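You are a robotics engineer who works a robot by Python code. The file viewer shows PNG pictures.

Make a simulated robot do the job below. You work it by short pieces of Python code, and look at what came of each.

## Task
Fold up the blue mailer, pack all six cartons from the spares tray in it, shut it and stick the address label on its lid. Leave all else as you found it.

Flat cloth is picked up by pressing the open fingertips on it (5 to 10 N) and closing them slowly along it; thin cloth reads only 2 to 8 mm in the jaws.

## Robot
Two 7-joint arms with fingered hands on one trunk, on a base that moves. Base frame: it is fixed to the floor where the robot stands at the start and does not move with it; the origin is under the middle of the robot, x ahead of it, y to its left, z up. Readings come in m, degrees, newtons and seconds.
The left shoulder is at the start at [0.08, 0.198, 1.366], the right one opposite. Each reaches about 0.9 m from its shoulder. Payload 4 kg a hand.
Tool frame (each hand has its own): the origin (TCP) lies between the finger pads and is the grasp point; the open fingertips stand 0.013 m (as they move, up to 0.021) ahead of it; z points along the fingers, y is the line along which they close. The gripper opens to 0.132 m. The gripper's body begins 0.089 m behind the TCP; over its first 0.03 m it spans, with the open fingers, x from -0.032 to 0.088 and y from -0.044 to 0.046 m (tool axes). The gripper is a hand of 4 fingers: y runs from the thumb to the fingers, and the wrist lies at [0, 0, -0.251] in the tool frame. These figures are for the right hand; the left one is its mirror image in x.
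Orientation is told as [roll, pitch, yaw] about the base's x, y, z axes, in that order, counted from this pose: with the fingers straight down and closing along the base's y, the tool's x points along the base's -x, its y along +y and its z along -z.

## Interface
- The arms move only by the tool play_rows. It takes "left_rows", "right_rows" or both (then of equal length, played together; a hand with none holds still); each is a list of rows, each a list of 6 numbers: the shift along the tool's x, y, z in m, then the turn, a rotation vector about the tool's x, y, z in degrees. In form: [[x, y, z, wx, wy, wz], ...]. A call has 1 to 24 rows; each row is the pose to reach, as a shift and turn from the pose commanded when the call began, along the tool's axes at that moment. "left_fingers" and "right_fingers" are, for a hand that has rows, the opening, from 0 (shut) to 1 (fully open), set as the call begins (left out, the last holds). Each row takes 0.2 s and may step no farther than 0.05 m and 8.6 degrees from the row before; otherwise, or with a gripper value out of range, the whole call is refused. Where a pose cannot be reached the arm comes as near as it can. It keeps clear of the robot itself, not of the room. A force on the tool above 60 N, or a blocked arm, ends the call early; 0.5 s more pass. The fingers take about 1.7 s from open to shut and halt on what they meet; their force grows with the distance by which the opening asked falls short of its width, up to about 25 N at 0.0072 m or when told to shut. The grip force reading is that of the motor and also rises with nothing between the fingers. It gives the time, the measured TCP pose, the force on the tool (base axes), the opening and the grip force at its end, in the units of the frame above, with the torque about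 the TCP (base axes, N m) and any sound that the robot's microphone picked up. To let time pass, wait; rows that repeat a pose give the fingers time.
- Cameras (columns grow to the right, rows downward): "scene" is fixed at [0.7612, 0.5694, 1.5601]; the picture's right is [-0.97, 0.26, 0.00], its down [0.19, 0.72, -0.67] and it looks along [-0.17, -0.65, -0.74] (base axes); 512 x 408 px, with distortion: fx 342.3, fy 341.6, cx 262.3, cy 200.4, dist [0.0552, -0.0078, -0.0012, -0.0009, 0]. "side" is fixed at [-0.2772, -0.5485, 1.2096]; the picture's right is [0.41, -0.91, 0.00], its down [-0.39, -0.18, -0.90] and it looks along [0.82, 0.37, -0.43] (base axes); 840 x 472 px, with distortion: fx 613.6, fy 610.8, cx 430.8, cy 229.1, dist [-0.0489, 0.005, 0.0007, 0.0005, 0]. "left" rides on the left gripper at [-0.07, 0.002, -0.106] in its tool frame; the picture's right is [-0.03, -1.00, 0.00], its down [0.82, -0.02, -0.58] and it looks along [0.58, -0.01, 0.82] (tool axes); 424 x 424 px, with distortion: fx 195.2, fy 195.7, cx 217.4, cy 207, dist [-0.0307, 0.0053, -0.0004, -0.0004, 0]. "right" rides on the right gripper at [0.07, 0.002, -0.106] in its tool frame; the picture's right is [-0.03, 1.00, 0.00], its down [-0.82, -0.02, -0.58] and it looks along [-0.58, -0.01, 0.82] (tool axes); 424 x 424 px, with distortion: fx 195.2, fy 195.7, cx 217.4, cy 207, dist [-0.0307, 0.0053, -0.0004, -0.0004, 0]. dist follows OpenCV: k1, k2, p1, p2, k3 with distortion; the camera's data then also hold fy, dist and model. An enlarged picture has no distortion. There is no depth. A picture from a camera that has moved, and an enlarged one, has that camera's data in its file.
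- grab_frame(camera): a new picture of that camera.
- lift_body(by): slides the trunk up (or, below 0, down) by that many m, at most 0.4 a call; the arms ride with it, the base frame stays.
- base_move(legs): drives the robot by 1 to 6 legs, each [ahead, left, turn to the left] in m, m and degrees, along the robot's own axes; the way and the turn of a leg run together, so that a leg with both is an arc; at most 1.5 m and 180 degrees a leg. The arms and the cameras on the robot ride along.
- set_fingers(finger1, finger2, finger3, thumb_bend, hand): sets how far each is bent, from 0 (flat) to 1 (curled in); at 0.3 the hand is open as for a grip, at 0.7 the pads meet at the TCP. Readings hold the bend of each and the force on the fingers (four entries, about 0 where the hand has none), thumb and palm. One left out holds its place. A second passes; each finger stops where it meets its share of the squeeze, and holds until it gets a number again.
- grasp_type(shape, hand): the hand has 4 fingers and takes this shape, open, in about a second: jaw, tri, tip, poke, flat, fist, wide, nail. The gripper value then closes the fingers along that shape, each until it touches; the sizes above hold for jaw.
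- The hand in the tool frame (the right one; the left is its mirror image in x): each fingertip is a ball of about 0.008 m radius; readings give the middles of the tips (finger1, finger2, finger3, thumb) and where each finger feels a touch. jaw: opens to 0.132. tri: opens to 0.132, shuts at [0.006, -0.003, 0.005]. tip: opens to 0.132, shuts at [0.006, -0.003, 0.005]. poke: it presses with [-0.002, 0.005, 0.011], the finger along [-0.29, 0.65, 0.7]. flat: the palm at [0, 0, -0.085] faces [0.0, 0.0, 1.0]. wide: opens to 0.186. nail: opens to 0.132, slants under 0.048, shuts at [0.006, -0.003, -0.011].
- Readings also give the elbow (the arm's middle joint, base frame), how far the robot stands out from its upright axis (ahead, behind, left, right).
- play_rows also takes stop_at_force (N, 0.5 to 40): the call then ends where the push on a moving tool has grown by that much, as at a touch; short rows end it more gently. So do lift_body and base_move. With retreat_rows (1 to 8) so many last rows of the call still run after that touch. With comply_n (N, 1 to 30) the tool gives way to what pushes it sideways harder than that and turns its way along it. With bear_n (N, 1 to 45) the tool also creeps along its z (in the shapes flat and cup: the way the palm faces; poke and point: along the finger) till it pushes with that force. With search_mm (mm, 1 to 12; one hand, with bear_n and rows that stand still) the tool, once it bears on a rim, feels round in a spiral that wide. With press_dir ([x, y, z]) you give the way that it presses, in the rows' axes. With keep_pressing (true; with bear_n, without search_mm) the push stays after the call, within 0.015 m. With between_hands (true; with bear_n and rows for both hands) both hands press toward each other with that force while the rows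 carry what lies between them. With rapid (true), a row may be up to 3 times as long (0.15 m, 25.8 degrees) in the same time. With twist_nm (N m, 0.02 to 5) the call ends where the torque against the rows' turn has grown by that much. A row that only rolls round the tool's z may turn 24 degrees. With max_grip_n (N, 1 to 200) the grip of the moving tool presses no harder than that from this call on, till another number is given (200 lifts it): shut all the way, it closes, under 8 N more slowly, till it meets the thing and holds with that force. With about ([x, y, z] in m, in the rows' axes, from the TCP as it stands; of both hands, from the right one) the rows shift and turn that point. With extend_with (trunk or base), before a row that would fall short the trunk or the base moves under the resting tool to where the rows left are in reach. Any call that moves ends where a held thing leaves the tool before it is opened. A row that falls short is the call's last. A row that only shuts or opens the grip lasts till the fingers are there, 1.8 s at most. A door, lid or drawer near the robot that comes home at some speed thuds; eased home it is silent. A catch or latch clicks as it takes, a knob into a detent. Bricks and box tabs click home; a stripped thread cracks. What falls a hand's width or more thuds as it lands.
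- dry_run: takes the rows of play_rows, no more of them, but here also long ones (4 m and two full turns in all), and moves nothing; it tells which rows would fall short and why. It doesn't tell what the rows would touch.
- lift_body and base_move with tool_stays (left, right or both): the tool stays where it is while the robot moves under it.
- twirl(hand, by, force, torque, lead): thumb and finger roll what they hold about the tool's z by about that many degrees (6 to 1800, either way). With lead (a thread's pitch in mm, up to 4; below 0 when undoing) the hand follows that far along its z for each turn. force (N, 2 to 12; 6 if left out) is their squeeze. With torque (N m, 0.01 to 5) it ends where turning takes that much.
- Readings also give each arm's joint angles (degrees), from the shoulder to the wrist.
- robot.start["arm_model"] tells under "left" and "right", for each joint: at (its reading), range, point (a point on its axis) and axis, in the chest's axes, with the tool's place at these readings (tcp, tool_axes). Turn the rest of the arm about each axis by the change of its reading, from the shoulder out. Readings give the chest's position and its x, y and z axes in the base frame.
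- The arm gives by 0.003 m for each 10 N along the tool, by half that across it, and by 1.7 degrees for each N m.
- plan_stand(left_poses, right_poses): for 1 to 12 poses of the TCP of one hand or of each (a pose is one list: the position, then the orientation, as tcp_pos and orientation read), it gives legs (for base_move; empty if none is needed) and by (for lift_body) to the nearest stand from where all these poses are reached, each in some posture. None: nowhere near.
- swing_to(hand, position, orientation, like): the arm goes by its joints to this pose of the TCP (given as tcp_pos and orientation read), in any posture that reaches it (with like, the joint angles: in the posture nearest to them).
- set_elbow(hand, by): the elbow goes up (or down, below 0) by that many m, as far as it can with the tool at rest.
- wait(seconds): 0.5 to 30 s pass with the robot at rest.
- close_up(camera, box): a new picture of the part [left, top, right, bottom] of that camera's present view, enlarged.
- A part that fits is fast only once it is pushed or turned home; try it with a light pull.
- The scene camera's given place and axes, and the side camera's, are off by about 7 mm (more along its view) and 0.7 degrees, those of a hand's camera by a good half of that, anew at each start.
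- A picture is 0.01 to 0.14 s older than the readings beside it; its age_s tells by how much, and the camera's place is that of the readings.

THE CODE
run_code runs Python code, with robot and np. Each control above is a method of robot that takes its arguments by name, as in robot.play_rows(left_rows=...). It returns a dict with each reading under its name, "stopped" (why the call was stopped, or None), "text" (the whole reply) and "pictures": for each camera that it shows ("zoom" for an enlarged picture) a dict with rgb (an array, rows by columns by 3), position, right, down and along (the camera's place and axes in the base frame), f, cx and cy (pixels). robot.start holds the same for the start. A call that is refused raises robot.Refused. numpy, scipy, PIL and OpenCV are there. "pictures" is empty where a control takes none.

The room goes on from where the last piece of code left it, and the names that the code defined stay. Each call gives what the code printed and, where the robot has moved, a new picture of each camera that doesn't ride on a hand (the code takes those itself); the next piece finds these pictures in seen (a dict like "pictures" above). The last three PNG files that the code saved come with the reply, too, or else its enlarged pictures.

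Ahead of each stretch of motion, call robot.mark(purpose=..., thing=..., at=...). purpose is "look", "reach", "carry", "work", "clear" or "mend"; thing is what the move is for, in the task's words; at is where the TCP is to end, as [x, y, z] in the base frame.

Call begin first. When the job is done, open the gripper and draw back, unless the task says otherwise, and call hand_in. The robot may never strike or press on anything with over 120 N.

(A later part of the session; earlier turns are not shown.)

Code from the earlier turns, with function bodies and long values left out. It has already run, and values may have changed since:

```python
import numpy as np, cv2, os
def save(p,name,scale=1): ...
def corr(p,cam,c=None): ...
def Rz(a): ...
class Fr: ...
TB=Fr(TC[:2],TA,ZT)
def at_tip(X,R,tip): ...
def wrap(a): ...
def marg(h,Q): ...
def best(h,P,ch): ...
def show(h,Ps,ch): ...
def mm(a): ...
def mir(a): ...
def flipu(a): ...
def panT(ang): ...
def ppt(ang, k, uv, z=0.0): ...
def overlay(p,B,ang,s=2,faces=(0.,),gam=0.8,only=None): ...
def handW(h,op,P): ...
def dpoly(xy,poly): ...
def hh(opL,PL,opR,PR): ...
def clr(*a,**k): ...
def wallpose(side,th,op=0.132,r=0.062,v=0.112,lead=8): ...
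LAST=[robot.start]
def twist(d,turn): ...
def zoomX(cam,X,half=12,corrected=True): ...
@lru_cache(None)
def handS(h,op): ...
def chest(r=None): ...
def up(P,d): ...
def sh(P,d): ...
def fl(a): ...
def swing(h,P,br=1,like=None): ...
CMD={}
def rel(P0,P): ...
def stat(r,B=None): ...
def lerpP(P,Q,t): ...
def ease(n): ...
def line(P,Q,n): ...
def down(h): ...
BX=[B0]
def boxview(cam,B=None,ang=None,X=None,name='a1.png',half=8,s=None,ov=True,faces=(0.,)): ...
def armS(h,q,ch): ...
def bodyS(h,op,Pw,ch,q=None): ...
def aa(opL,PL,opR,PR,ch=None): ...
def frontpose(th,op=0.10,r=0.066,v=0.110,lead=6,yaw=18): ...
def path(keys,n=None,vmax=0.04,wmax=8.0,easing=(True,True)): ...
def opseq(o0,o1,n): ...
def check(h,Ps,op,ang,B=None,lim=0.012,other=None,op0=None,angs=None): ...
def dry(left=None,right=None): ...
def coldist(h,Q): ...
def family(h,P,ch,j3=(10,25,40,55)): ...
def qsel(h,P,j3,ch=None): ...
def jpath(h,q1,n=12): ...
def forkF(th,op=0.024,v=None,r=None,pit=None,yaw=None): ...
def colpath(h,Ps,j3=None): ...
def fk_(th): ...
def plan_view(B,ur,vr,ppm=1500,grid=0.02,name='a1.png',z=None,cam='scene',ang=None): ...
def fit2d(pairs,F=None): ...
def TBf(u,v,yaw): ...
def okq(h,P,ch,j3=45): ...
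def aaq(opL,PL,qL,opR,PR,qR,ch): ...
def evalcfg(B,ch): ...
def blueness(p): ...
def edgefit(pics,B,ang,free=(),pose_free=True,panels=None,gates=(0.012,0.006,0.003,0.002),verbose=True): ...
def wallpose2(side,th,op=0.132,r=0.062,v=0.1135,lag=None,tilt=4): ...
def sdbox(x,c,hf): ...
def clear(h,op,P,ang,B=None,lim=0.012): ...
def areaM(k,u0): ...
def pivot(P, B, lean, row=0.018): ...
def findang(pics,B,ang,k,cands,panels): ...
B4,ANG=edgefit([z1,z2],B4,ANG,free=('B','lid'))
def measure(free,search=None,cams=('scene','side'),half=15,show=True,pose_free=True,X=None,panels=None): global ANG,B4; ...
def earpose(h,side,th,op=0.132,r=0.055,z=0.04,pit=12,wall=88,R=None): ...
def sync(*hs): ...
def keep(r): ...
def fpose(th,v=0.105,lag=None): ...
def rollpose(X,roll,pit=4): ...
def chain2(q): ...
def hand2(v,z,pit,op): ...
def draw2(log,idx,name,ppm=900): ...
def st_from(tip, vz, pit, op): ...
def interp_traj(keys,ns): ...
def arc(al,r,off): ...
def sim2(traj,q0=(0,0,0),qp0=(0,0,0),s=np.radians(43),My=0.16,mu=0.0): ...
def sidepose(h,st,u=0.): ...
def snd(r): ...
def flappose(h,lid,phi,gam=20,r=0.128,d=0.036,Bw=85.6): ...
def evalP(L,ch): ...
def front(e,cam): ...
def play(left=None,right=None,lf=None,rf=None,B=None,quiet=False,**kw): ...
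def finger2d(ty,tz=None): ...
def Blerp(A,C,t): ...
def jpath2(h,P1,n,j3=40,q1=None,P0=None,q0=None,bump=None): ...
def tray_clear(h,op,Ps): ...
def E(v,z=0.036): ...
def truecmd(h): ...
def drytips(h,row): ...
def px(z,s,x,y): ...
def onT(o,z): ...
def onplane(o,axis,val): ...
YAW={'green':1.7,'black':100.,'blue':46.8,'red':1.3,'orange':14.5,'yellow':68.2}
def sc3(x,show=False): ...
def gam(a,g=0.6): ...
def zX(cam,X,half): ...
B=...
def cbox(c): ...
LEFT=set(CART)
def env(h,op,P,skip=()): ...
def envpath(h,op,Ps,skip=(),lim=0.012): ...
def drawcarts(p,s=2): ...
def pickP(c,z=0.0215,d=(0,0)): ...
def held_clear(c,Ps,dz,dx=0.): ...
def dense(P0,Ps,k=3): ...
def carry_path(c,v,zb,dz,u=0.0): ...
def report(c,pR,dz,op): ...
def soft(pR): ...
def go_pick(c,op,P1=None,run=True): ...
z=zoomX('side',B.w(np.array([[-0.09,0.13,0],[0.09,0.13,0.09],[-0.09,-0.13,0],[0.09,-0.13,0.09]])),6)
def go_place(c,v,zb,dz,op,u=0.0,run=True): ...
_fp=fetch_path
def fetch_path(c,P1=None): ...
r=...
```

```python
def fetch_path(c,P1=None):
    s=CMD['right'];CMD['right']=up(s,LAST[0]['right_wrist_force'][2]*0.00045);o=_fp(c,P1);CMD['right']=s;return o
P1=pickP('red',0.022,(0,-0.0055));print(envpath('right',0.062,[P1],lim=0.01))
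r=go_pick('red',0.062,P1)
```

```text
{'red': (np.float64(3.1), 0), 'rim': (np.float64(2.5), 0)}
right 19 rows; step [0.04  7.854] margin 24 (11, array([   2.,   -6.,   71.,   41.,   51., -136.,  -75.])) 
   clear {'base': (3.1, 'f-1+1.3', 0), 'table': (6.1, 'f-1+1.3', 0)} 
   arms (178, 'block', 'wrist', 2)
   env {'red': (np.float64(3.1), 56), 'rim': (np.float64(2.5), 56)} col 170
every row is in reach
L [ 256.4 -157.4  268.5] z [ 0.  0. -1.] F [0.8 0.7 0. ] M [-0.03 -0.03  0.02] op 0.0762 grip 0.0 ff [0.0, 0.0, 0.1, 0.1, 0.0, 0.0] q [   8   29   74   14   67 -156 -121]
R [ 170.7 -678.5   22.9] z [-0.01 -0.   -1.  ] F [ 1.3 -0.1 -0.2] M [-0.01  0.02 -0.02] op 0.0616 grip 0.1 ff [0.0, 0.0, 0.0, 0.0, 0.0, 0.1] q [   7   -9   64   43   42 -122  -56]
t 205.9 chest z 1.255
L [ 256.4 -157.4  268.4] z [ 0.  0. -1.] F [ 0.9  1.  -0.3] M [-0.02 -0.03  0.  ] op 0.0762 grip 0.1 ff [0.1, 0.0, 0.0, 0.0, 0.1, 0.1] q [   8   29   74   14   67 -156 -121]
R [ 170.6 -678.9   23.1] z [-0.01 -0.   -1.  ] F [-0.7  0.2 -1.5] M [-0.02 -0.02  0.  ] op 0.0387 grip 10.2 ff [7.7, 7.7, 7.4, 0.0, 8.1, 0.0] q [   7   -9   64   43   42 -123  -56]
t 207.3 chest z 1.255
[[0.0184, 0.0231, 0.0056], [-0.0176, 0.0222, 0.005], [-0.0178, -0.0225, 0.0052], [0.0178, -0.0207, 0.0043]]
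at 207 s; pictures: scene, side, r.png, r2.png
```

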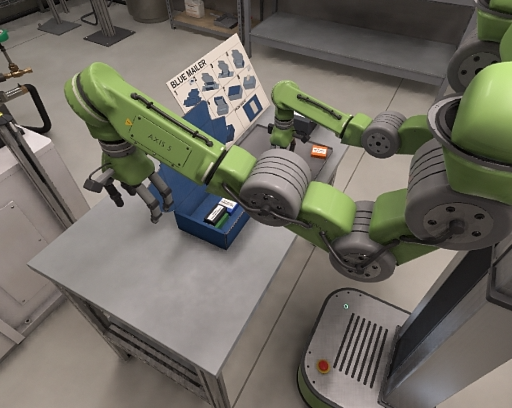

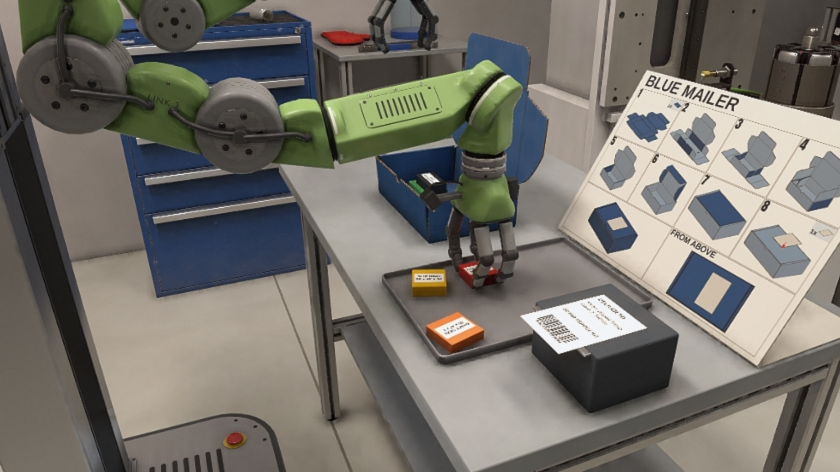

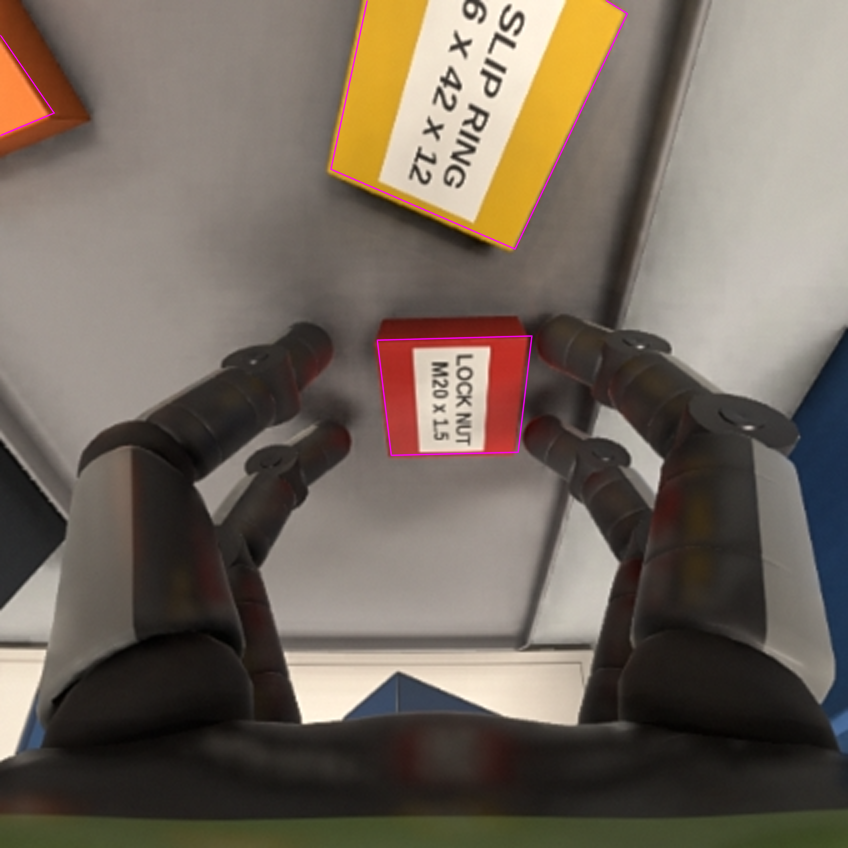

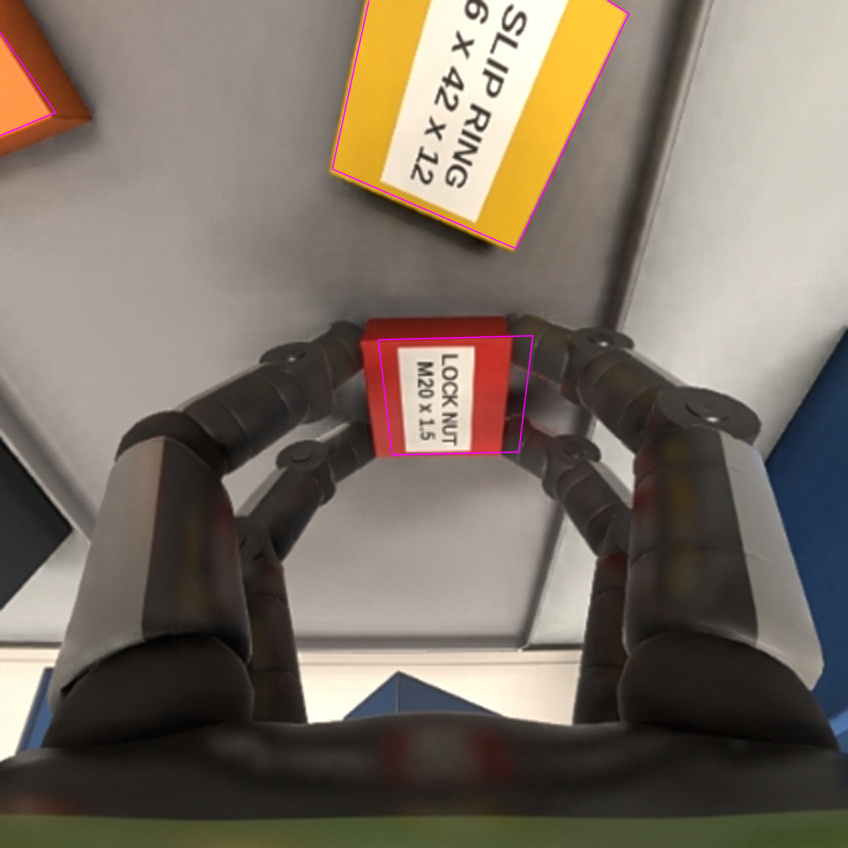

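```python
r=go_place('red',-0.0135,0.019,0.0178,0.039,u=-0.001)
for z in (0.0215,0.0225,0.0235):
  for dx in (0,0.004,0.006):
    for m in (0.001,0.002):
        op=0.060;P1=pickP('orange',z,(dx,(op-0.051)/2-m));e=env('right',op,P1);print(z,dx,m,{k:round(v*1000,1) for k,v in e.items() if v<0.012})
```

```text
right 18 rows; step [0.037 7.677] margin 22 (4, array([   3.,   -4.,   67.,   48.,   56., -142.,  -66.])) 
   clear {} 
   arms (170, 'block', 'wrist', 14)
   held {} env {} col 139
every row is in reach
L [ 25.4 250.1 265.4] z [ 0.  0. -1.] F [ 0.3 -0.2 -0.5] M [ 0.01 -0.02  0.02] op 0.0762 grip 0.0 ff [0.0, 0.0, 0.0, 0.1, 0.0, 0.0] q [   8   28   74   14   67 -156 -121]
R [ -0.3 -13.3  38.5] z [ 0.  0. -1.] F [1.  1.2 1.3] M [-0.01  0.02 -0.01] op 0.0389 grip 10.6 ff [8.9, 8.4, 8.3, 0.0, 9.3, 0.0] q [ -22   23   38   36   41 -120 -117]
t 211.9 chest z 1.254
0.0215 0 0.001 {'orange': np.float64(0.6), 'rim': np.float64(-1.0)}
0.0215 0 0.002 {'orange': np.float64(1.6), 'rim': np.float64(-1.6)}
0.0215 0.004 0.001 {'orange': np.float64(0.6), 'rim': np.float64(-0.3)}
0.0215 0.004 0.002 {'orange': np.float64(1.6), 'rim': np.float64(-1.0)}
0.0215 0.006 0.001 {'orange': np.float64(0.6), 'rim': np.float64(0.0)}
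0.0215 0.006 0.002 {'orange': np.float64(1.6), 'rim': np.float64(-0.7)}
0.0225 0 0.001 {'orange': np.float64(0.6), 'rim': np.float64(-0.2)}
0.0225 0 0.002 {'orange': np.float64(1.6), 'rim': np.float64(-1.1)}
0.0225 0.004 0.001 {'orange': np.float64(0.6), 'rim': np.float64(0.4)}
0.0225 0.004 0.002 {'orange': np.float64(1.6), 'rim': np.float64(-0.2)}
0.0225 0.006 0.001 {'orange': np.float64(0.6), 'rim': np.float64(0.7)}
0.0225 0.006 0.002 {'orange': np.float64(1.6), 'rim': np.float64(0.1)}
0.0235 0 0.001 {'orange': np.float64(0.6), 'rim': np.float64(0.3)}
0.0235 0 0.002 {'orange': np.float64(1.6), 'rim': np.float64(-0.5)}
0.0235 0.004 0.001 {'orange': np.float64(0.6), 'rim': np.float64(1.1)}
0.0235 0.004 0.002 {'orange': np.float64(1.6), 'rim': np.float64(0.3)}
0.0235 0.006 0.001 {'orange': np.float64(0.6), 'rim': np.float64(1.5)}
0.0235 0.006 0.002 {'orange': np.float64(1.6), 'rim': np.float64(0.7)}
at 212 s; pictures: scene, side, r.png
```

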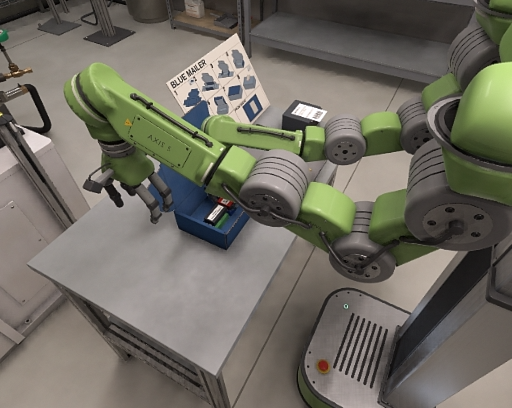

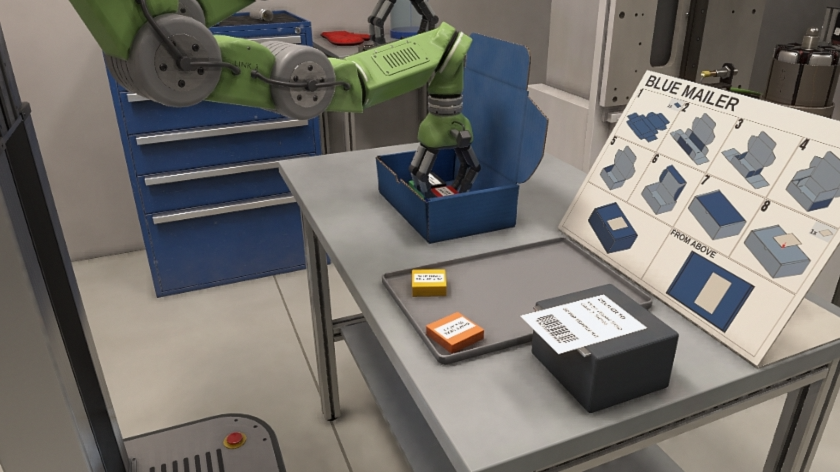

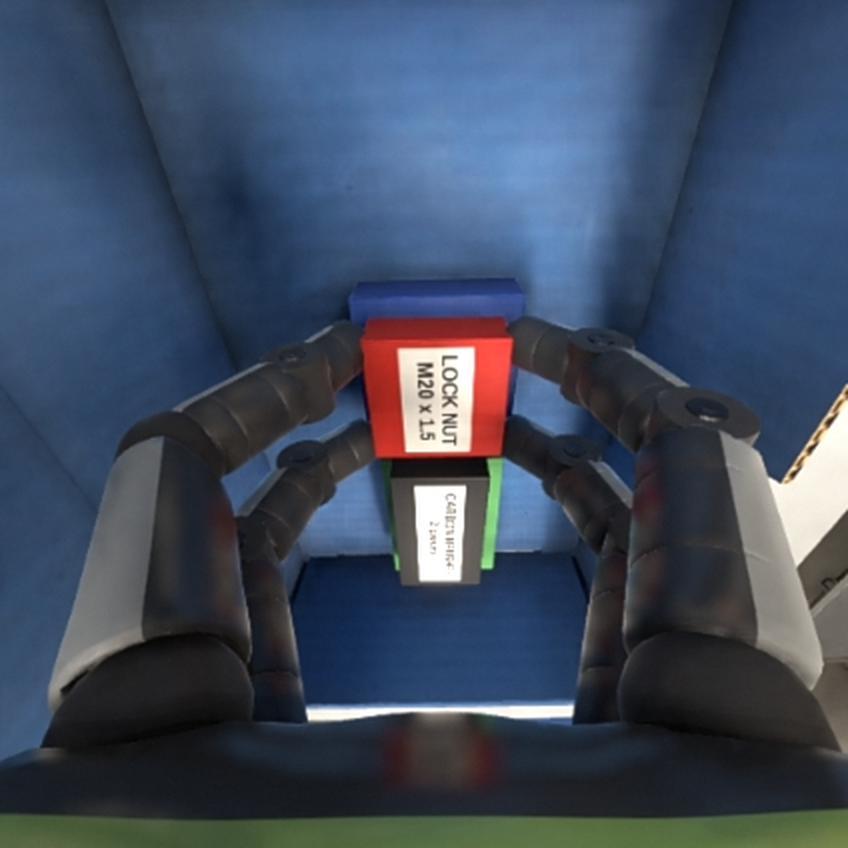

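```python
op=0.062;P1=pickP('orange',0.0228,(0.005,(op-0.051)/2-0.0015))
pR=soft(fetch_path('orange',P1));check('right',pR,op,ANG,B,0.010,(0.075,CMD['left']));print(envpath('right',op,dense(CMD['right'],pR),lim=0.006),min(colpath('right',pR)))
print([(TB.l(P[0])*1000).round(1).tolist() for P in pR[-5:]])
t=robot.dry_run(right_rows=[rel(CMD['right'],P) for P in pR])['text'].split('\n')[0];print(t)
if t.startswith('every') and min(colpath('right',pR))>85:
    robot.mark(purpose='reach',thing='orange carton',at=fl(pR[-1][0]))
    r=play(right=pR,rf=op,B=TB)
    z=corr(robot.close_up(camera='right',box=[110,110,330,290])['pictures']['zoom'],'right');save(drawcarts(z),'r.png')
    z=zoomX('side',TB.w(np.array([[0.03,-0.86,0],[0.13,-0.86,0.0],[0.04,-0.75,0.05]])),6);save(z['rgb'],'a2.png',1.3)
```

```text
right 17 rows; step [0.041 8.054] margin 15 (9, array([   8.,  -16.,   72.,   57.,   61., -149.,  -85.])) 
   clear {'table': (9.5, 'f+1+1.3', 16)} 
   arms (175, 'block', 'wrist', 2)
{'orange': (np.float64(1.1), 50), 'rim': (np.float64(0.5), 50)} 124
[[90.3, -765.3, 84.1], [81.0, -787.7, 62.9], [80.8, -790.4, 36.8], [81.0, -790.9, 26.3], [81.0, -791.1, 22.8]]
every row is in reach
L [ 256.3 -158.4  267.3] z [ 0.  0. -1.] F [-1.2 -0.9 -1. ] M [ 0.01 -0.02 -0.01] op 0.0762 grip 0.0 ff [0.0, 0.0, 0.0, 0.0, 0.0, 0.1] q [   8   29   74   13   67 -157 -121]
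R [  81.1 -791.1   24. ] z [-0. -0. -1.] F [0.  0.7 0.8] M [-0.03  0.04  0.02] op 0.0606 grip 0.0 ff [0.1, 0.1, 0.0, 0.0, 1.7, 0.0] q [  25  -24   70   55   45 -127  -85]
t 216.8 chest z 1.2517
at 217 s; pictures: scene, side, r.png, a2.png
```

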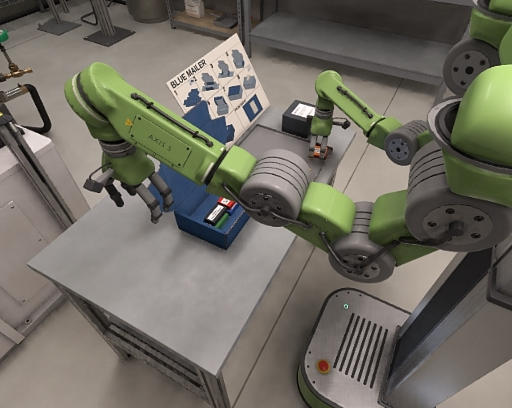

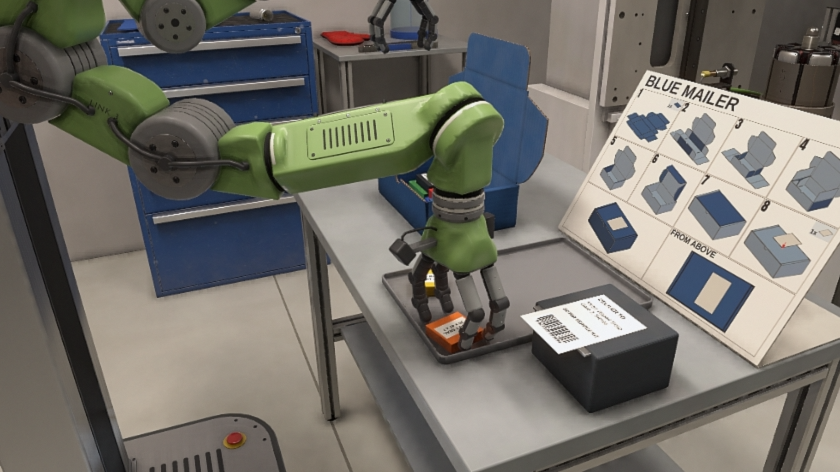

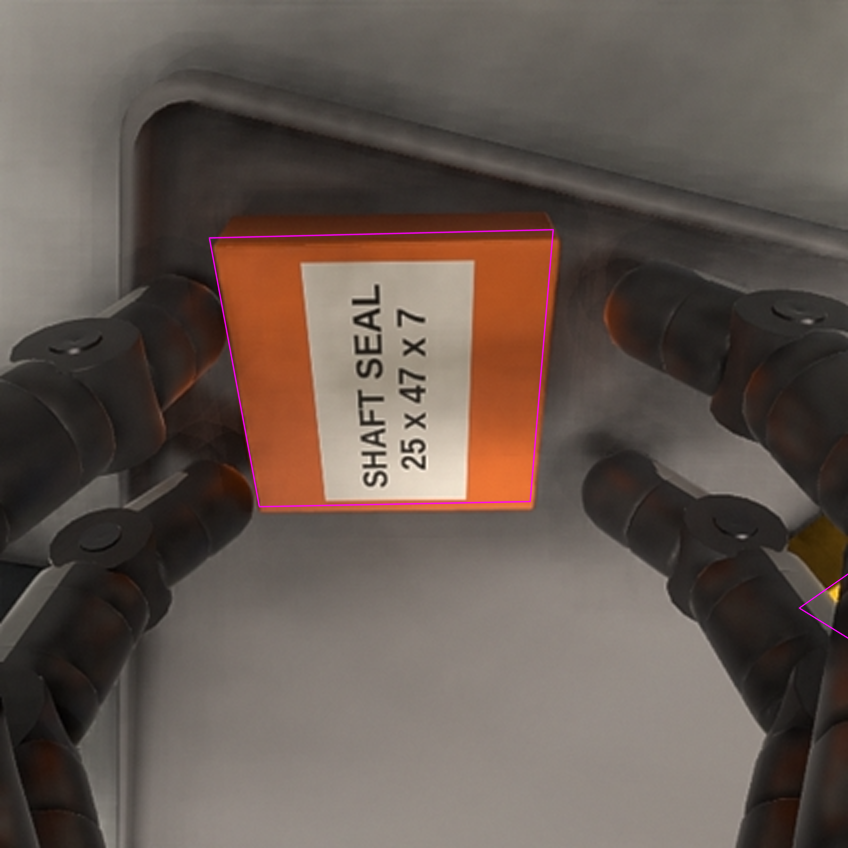

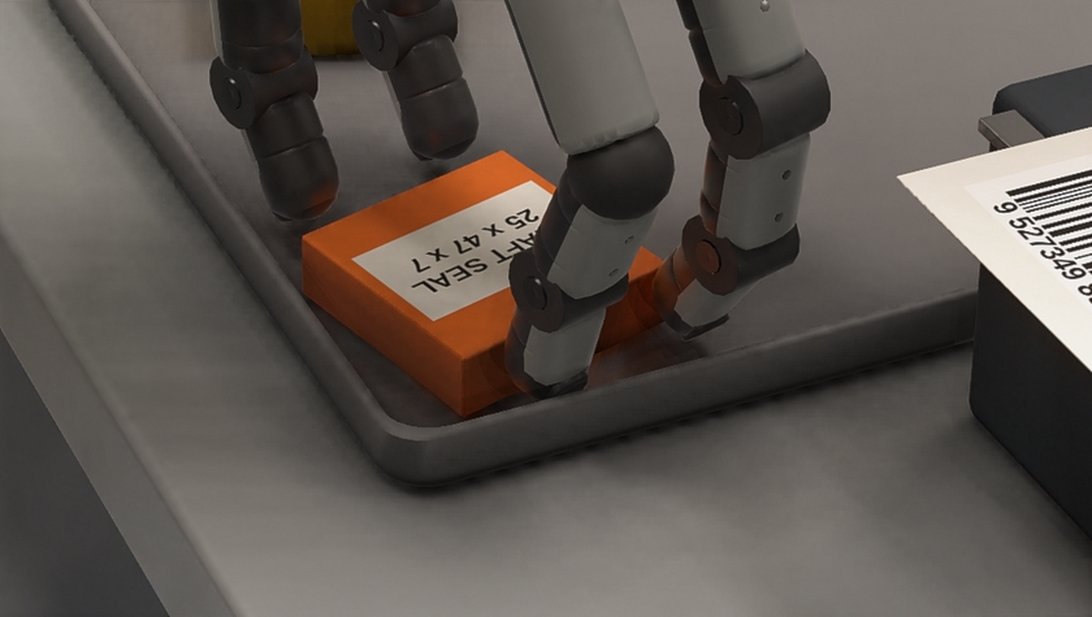

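```python
P0=CMD['right'];Pd=sh(P0,TB.R@Rz(YAW['orange'])@np.array([0,0.001,-0.0022]))
r=play(right=[lerpP(P0,Pd,0.2),lerpP(P0,Pd,0.8),Pd,Pd],rf=0,max_grip_n=9,B=TB);print(r['right_touch'],r['right_fingertips'])
z=corr(robot.close_up(camera='right',box=[110,110,330,290])['pictures']['zoom'],'right');save(drawcarts(z),'r.png')
z=zoomX('side',TB.w(np.array([[0.03,-0.86,0],[0.13,-0.86,0.0],[0.04,-0.75,0.05]])),6);save(z['rgb'],'a2.png',1.3)
go_place('orange',-0.073,0.0,0.0168,0.048,run=False)
```

```text
L [ 256.5 -158.6  267.4] z [ 0.  0. -1.] F [0.4 0.5 0.3] M [ 0.03 -0.03 -0.01] op 0.0762 grip 0.2 ff [0.1, 0.1, 0.0, 0.1, 0.0, 0.0] q [   8   29   74   13   67 -157 -121]
R [  81.1 -791.3   20.9] z [-0. -0. -1.] F [ 0.3 -1.1  0.8] M [-0.01 -0.02  0.01] op 0.0477 grip 8.9 ff [7.7, 7.6, 7.9, 0.1, 8.0, 0.1] q [  25  -24   70   55   45 -126  -85]
t 218.2 chest z 1.2517
[[0.0192, 0.0263, 0.0046], [-0.0173, 0.0249, 0.0049], [-0.0192, -0.0255, 0.005], [0.0182, -0.0265, 0.0049]] [[0.0174, 0.0312, 0.0051], [-0.0187, 0.0307, 0.0052], [-0.0182, -0.0316, 0.005], [0.0181, -0.0313, 0.0047]]
right 16 rows; step [0.038 7.816] margin 15 (6, array([   1.,  -11.,   73.,   51.,   61., -149.,  -87.])) 
   clear {'base': (3.3, 'f+1+1.3', 15), 'table': (6.3, 'f+1+1.3', 15)} 
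   arms (224, 'block', 'wrist', 11)
   held {'oR': (np.float64(16.7), 34), 'sR': (np.float64(11.7), 34), 'iR': (np.float64(11.4), 34)} env {} col 96
every row is in reach
at 218 s; pictures: scene, side, r.png, a2.png
```

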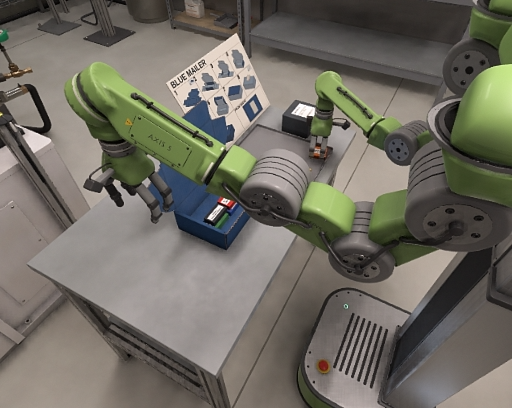

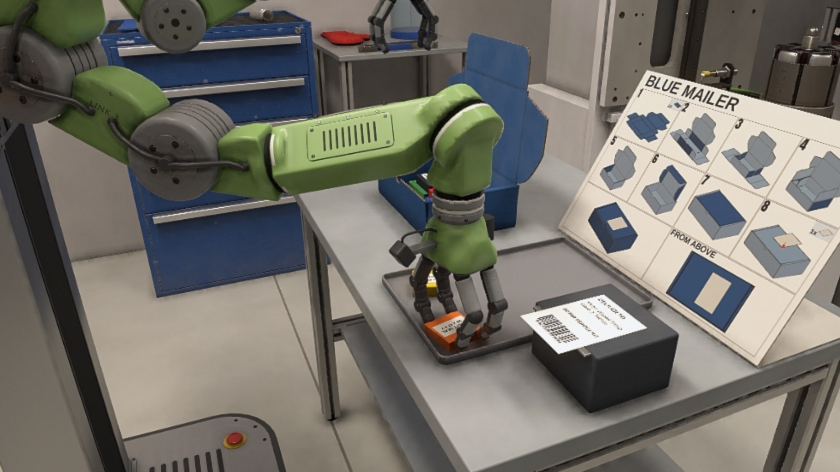

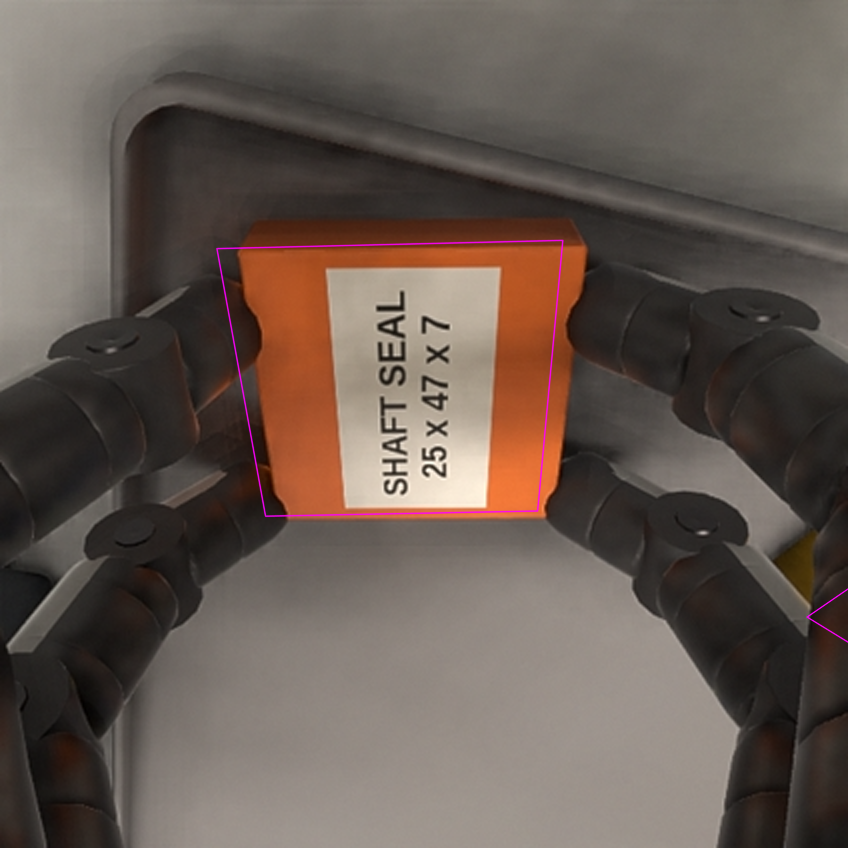

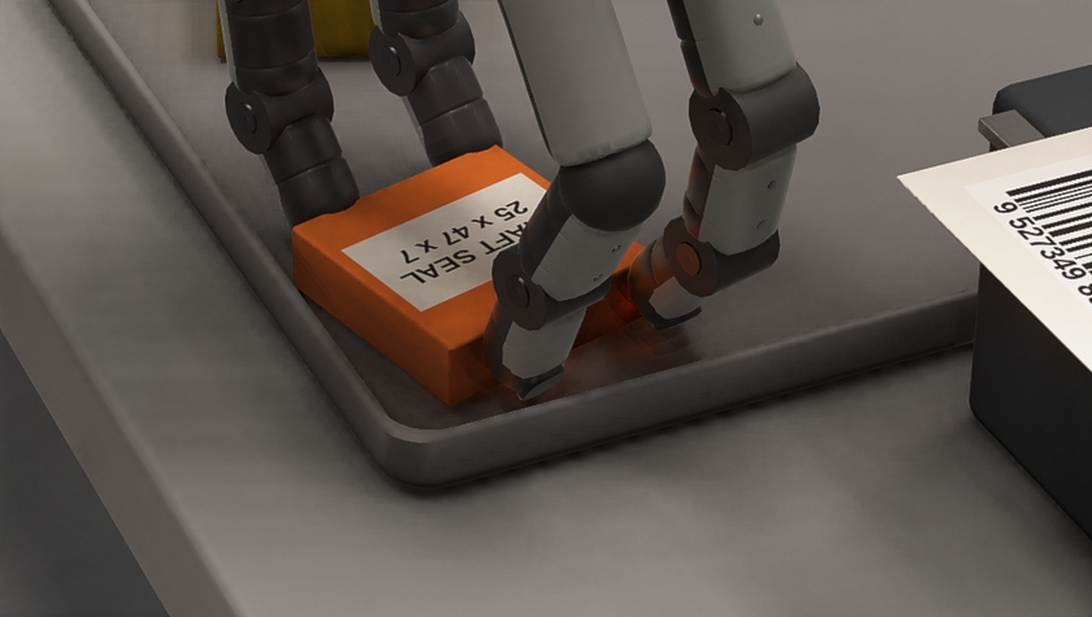

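```python
pR=soft(carry_path('orange',-0.0705,0.0,0.0168));print(held_clear('orange',dense(CMD['right'],pR),0.0168,dx=0.005))
r=go_place('orange',-0.0705,0.0,0.0168,0.048,u=-0.001)
```

```text
{'oR': (np.float64(14.3), 34), 'sR': (np.float64(9.4), 34), 'iR': (np.float64(9.6), 34)}
right 16 rows; step [0.038 7.848] margin 15 (6, array([   1.,  -10.,   72.,   51.,   61., -149.,  -87.])) 
   clear {'base': (3.3, 'f+1+1.3', 15), 'table': (6.3, 'f+1+1.3', 15)} 
   arms (222, 'block', 'wrist', 11)
   held {'oR': (np.float64(17.6), 33), 'sR': (np.float64(13.4), 34), 'iR': (np.float64(12.9), 34)} env {} col 96
every row is in reach
L [ 25.2 249.3 264.3] z [ 0.  0. -1.] F [-0.3  0.8  0.3] M [ 0.03 -0.   -0.04] op 0.0762 grip 0.1 ff [0.0, 0.1, 0.1, 0.0, 0.0, 0.0] q [   8   29   74   13   67 -157 -121]
R [ -3.1 -72.4  18. ] z [-0. -0. -1.] F [ 0.1 -0.4  1.8] M [-0.04  0.   -0.03] op 0.0477 grip 9.2 ff [7.8, 7.6, 7.6, 0.1, 7.7, 0.1] q [ -17   17   42   38   40 -119 -124]
t 221.7 chest z 1.2526
at 222 s; pictures: scene, side, r.png
```

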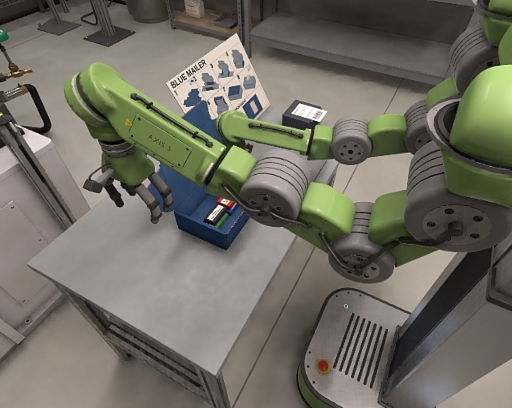

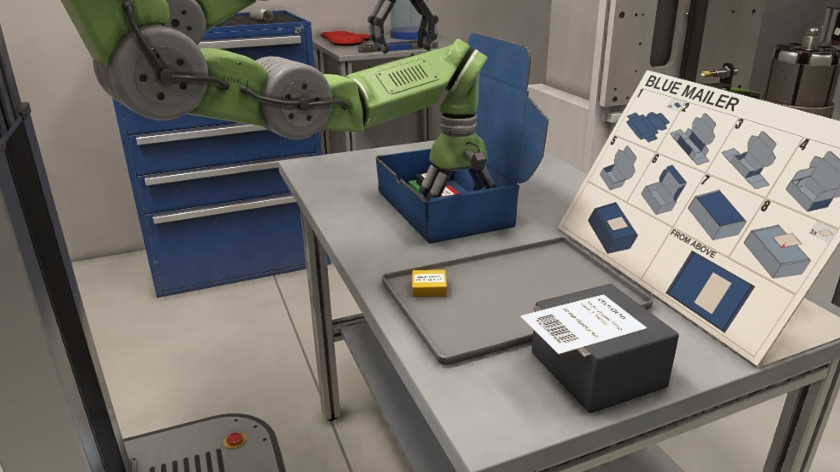

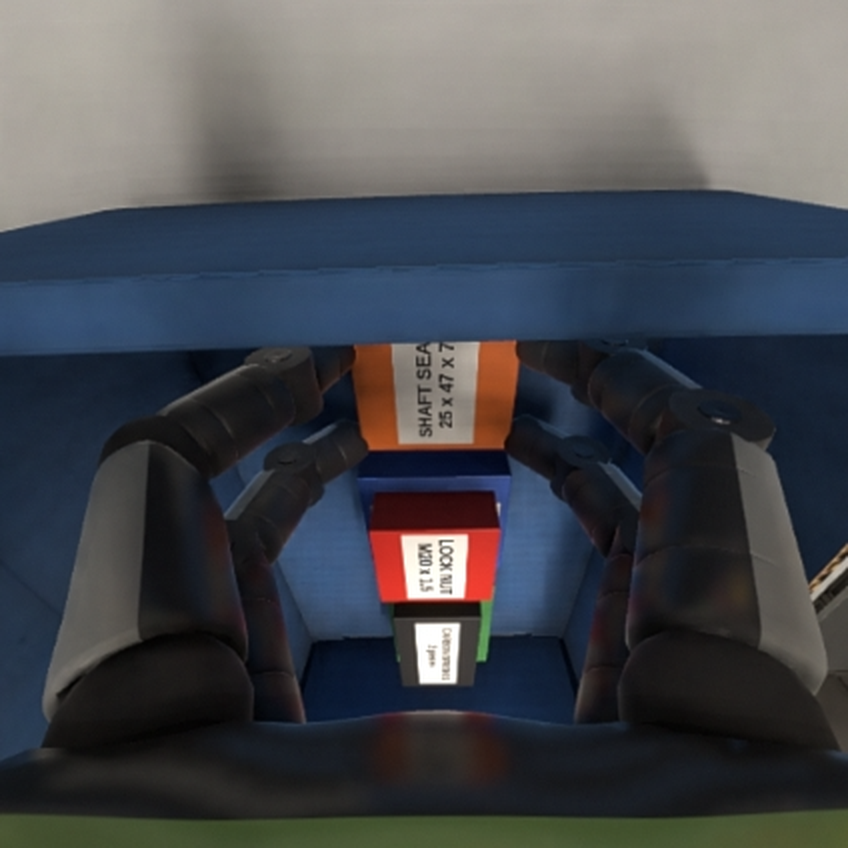

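```python
bestd=max([(min(v for k,v in env('right',0.060,pickP('yellow',0.022,(dx,dy))).items()),dx,dy) for dx in (-0.002,0,0.002) for dy in (-0.002,0,0.002)]);print(bestd)
r=go_pick('yellow',0.060,pickP('yellow',0.022,bestd[1:]))
if r and 0.038<r['right_opening']<0.05:
    r=go_place('yellow',-0.0745-bestd[1]*-1,0.0135,0.0178,0.043,u=-0.001)
```

```text
(np.float64(0.004178364139281689), 0.002, -0.002)
right 13 rows; step [0.041 4.968] margin 17 (8, array([   4.,  -25.,   78.,   57.,   56., -142., -111.])) 
   clear {'base': (3.8, 'f+1+1.3', 0), 'table': (6.8, 'f+1+1.3', 0)} 
   arms (226, 'block', 'wrist', 2)
   env {'yellow': (np.float64(4.2), 38), 'rim': (np.float64(4.5), 38)} col 124
every row is in reach
L [ 256.4 -158.5  267.4] z [ 0.  0. -1.] F [ 0.1 -0.4  0.2] M [ 0.01 -0.01 -0.04] op 0.0762 grip 0.1 ff [0.0, 0.0, 0.0, 0.1, 0.1, 0.0] q [   8   29   74   13   67 -157 -121]
R [  97.6 -671.4   23.7] z [-0.  0. -1.] F [ 0.8 -0.7 -0.2] M [-0.03 -0.01  0.02] op 0.0597 grip 0.1 ff [0.1, 0.0, 0.1, 0.1, 0.1, 0.1] q [   7  -27   68   62   47 -130 -118]
t 226.2 chest z 1.2525
L [ 256.4 -158.3  267.3] z [ 0.  0. -1.] F [-0.2 -0.6  0.2] M [ 0.01  0.01 -0.03] op 0.0762 grip 0.1 ff [0.0, 0.0, 0.0, 0.1, 0.0, 0.1] q [   8   29   74   13   67 -157 -121]
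R [  97.6 -671.7   23.3] z [-0.  0. -1.] F [0.6 0.5 0.1] M [-0.01 -0.01 -0.01] op 0.0437 grip 10.1 ff [7.3, 7.3, 7.2, 0.0, 7.3, 0.0] q [   7  -27   68   62   47 -130 -119]
t 227.4 chest z 1.2525
[[0.0179, 0.0246, 0.005], [-0.0176, 0.0243, 0.0055], [-0.0176, -0.0237, 0.0045], [0.019, -0.0235, 0.0049]]
right 13 rows; step [0.037 3.934] margin 15 (3, array([   1.,  -16.,   73.,   56.,   61., -149., -107.])) 
   clear {} 
   arms (227, 'block', 'wrist', 8)
   held {'sR': (np.float64(14.3), 25), 'iR': (np.float64(15.2), 25)} env {} col 93
every row is in reach
L [ 25.2 249.3 264.4] z [ 0.  0. -1.] F [ 1.  -0.  -0.5] M [ 0.01 -0.01 -0.01] op 0.0762 grip 0.0 ff [0.0, 0.0, 0.1, 0.1, 0.1, 0.0] q [   8   29   74   13   67 -157 -121]
R [ -0.8 -73.6  32.6] z [ 0.  0. -1.] F [-0.3 -1.1  2.4] M [-0.04 -0.01  0.01] op 0.0438 grip 10.2 ff [9.2, 9.0, 9.0, 0.1, 8.9, 0.0] q [ -16   16   46   36   41 -120 -123]
t 230.4 chest z 1.2524
at 230 s; pictures: scene, side, r2.png, r.png
```

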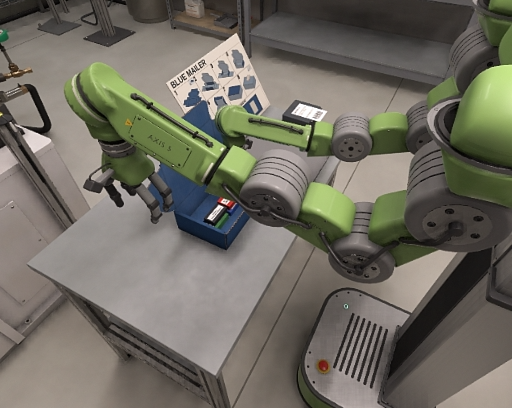

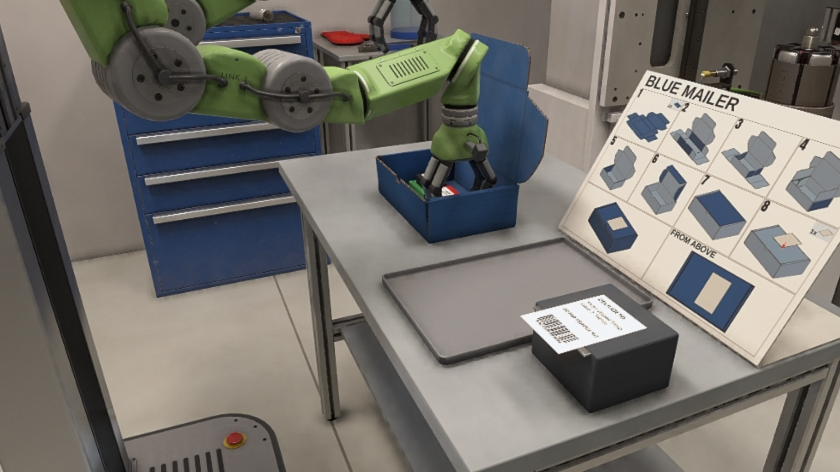

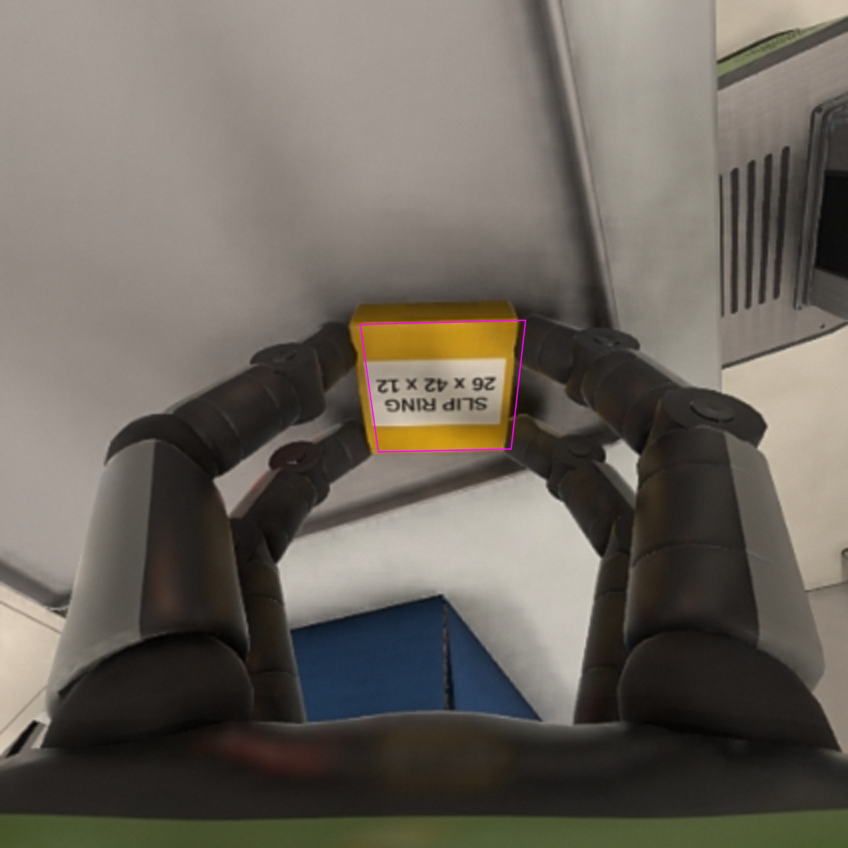

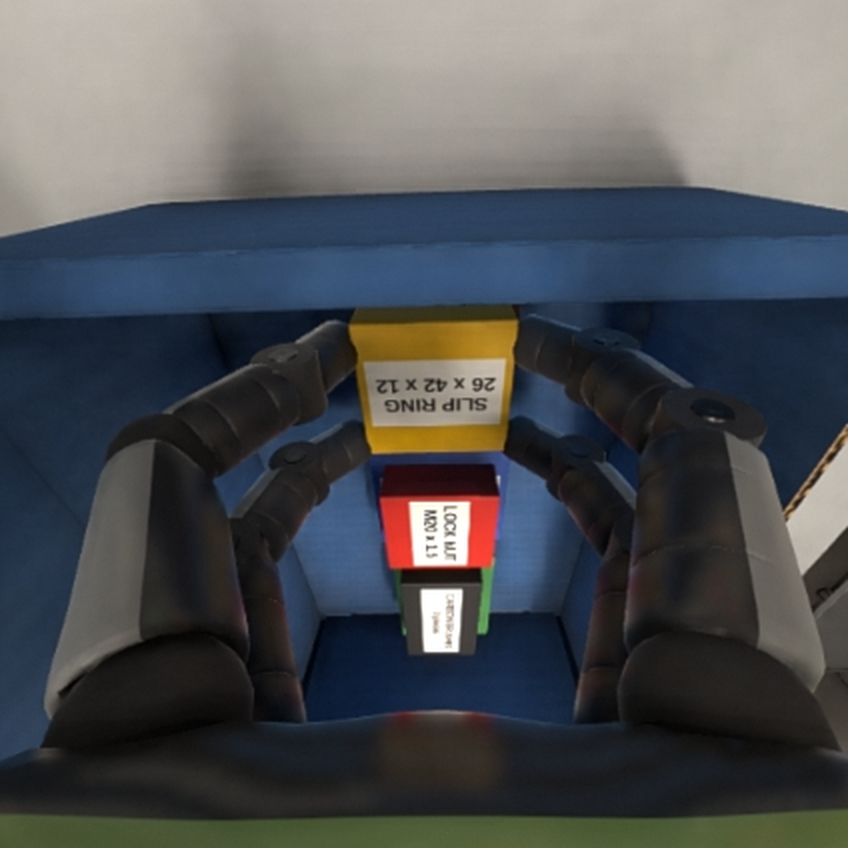

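```python
zs=measure(('B','F','lid'),show=False);B=BX[0];print(TB.l(B.O),B.ang-TB.ang,ANG)
def back(P,d): return at_tip(P[0],P[1],[0,0,d])
def FP(h,lid=None,phi=0,Bw=None): return flappose(h,ANG['lid'] if lid is None else lid,phi,Bw=ANG['B'] if Bw is None else Bw)
PL0,PR0=back(FP('left'),0.042),back(FP('right'),0.042);print(PL0[0],PR0[0])
cr=B.L(up(CMD['right'],0.001));cl=B.L(CMD['left'])
kR=[cr,(np.array([0,-0.074,0.085]),cr[1]),(np.array([0.012,-0.125,0.175]),lerpP(cr,PR0,0.4)[1]),(np.array([0.055,-0.168,0.248]),lerpP(cr,PR0,0.9)[1]),PR0]
pR=[B.W(cr)]+path([B.W(k) for k in kR],vmax=0.04)
pL=path([CMD['left'],B.W(up(lerpP(cl,PL0,0.55),0.008)),B.W(PL0)],len(pR))
check('right',pR[1:],0.056,ANG,B,0.025,(0.056,pL[1:]));check('left',pL,0.056,ANG,B,0.025);print(envpath('right',0.056,pR,lim=0.04),colpath('right',pR));dry(pL,pR)
seq=[(ANG['B'],ANG['lid'],p) for p in (0,30,60,93)]+[(88,15,93),(90,30,93),(90,45,93),(90,60,93)]
for b,l,p in seq:
    A=dict(ANG,B=b,lid=l,dL=p,dR=p);o=[]
    for h in ('left','right'):
        P=flappose(h,l,p,Bw=b);m,Q=best(h,B.W(P),chest());o.append((int(m[1]),Q[1].round().astype(int).tolist(),int(coldist(h,np.radians(qsel(h,B.W(P),80)))*1000)))
    print((round(b),round(l),p),o,clr('right',0.003,P,A,B,0.015),aa(0.003,B.W(flappose('left',l,p,Bw=b)),0.003,B.W(P))[0],envpath('right',0.003,[B.W(P)],lim=0.04))
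```

```text
shift [ 0.  -0.4] yaw -0.24 {'B': (np.float64(84.4), np.float64(0.4)), 'F': (np.float64(86.7), np.float64(0.2)), 'lid': (np.float64(1.2), np.float64(0.5))} | n {'F': 37, 'eBL': 0, 'eBR': 0, 'eFL': 2, 'eFR': 0, 'iL': 10, 'iR': 6, 'lid': 2, 'dL': 7, 'dR': 24, 'tuck': 47} med 0.32
[ 0.2321 -0.4077  0.003 ] 0.0012418608578457224 {'B': np.float64(84.43741845728837), 'eFL': 90, 'lid': np.float64(1.180288006317152), 'eBL': 90, 'F': np.float64(86.67881343495745), 'oL': 90, 'sL': 86, 'iL': 94, 'eBR': 90, 'eFR': 90, 'oR': 90, 'sR': 86, 'iR': 94}
[0.1018 0.1664 0.2434] [ 0.1018 -0.1664  0.2434]
right 10 rows; step [0.037 4.151] margin 11 (6, array([   0.,   33.,   64.,   13.,   76., -147., -114.])) 
   clear {'F': (21.1, 'f-1+1.1', 0), 'eBR': (21.7, 'f+1-1.2', 1), 'eFR': (21.4, 'f+1+1.2', 1), 'oR': (24.3, 'f+1+1.2', 1), 'sR': (19.3, 'f+1+1.2', 1), 'iR': (17.9, 'f+1+1.2', 1), 'lid': (14.1, 'f-1-1.1', 5), 'dR': (12.2, 'f-1-1.1', 5), 'tuck': (16.7, 'f-1-1.1', 5)} 
   arms (220, 'block', 'wrist', 1)
left 11 rows; step [0.013 2.34 ] margin 6 (1, array([   8.,   34.,   71.,    8.,   65., -151., -124.])) 
   clear {} 
   arms (999,)
{} [201, 201, 203, 207, 211, 220, 231, 250, 276, 298, 308]
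DRY: every row is in reach
left fingertips at the last pose, as now bent (base frame): [[0.855, -0.032, 0.998], [0.834, -0.059, 1.01], [0.901, -0.12, 1.003], [0.924, -0.094, 0.99]]
right fingertips at the last pose, as now bent (base frame): [[0.622, -0.311, 0.996], [0.645, -0.287, 1.008], [0.688, -0.326, 1.004], [0.664, -0.35, 0.992]]
(84, 1, 0) [(23, [6, 58, 20, 26, 75, -141, -125], 304), (23, [2, 56, 23, 25, 73, -138, -123], 300)] {'lid': (11.9, 'f-1+1.3'), 'dR': (-0.2, 'f+1+1.3')} 250 {}
(84, 1, 30) [(26, [5, 32, 49, 32, 71, -137, -95], 251), (28, [0, 32, 50, 32, 68, -135, -93], 248)] {'lid': (11.3, 'f-1+1.3'), 'dR': (-0.2, 'f-1+1.3')} 224 {}
(84, 1, 60) [(30, [0, 19, 59, 41, 60, -134, -66], 206), (31, [-5, 19, 58, 41, 58, -133, -63], 206)] {'lid': (11.0, 'f-1+1.3'), 'dR': (-0.2, 'f+1+1.3')} 175 {}
(84, 1, 93) [(30, [-8, 14, 65, 40, 44, -130, -33], 194), (33, [-13, 17, 62, 40, 43, -131, -29], 199)] {'lid': (8.2, 'f-1+1.3'), 'dR': (-0.2, 'f-1-1.3'), 'tuck': (14.5, 'f-1+1.1')} 121 {}
(88, 15, 93) [(41, [-10, -4, 49, 86, 36, -122, -38], 120), (40, [-16, -1, 46, 85, 33, -123, -32], 128)] {'lid': (8.2, 'f-1+1.3'), 'dR': (-0.2, 'f-1-1.3'), 'tuck': (14.5, 'f-1+1.1')} 121 {}
(90, 30, 93) [(40, [-13, -20, 39, 107, 16, -91, -49], 99), (41, [-21, -18, 38, 105, 11, -93, -42], 116)] {'lid': (8.2, 'f-1+1.3'), 'dR': (-0.2, 'f-1-1.3'), 'tuck': (14.5, 'f-1+1.1')} 121 {}
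(90, 45, 93) [(34, [-16, -30, 28, 112, -6, -56, -51], 109), (37, [-25, -29, 30, 109, -14, -61, -39], 129)] {'lid': (8.2, 'f-1+1.3'), 'dR': (-0.2, 'f-1-1.3'), 'tuck': (14.5, 'f-1+1.1')} 121 {}
(90, 60, 93) [(30, [-19, -32, 18, 106, -51, -27, -21], 116), (34, [-29, -32, 24, 100, -58, -37, -8], 137)] {'F': (13.2, 'f+1+1.1'), 'eFR': (9.1, 'f+1-1.3'), 'oR': (6.2, 'f+1-1.2'), 'sR': (4.3, 'f+1-1.3'), 'iR': (5.7, 'f+1-1.3'), 'lid': (8.2, 'f-1+1.3'), 'dR': (-0.2, 'f-1-1.3'), 'tuck': (14.5, 'f-1+1.1')} 121 {}
at 230 s; pictures: scene, side, 1332_zoom.png, 1333_zoom.png
```

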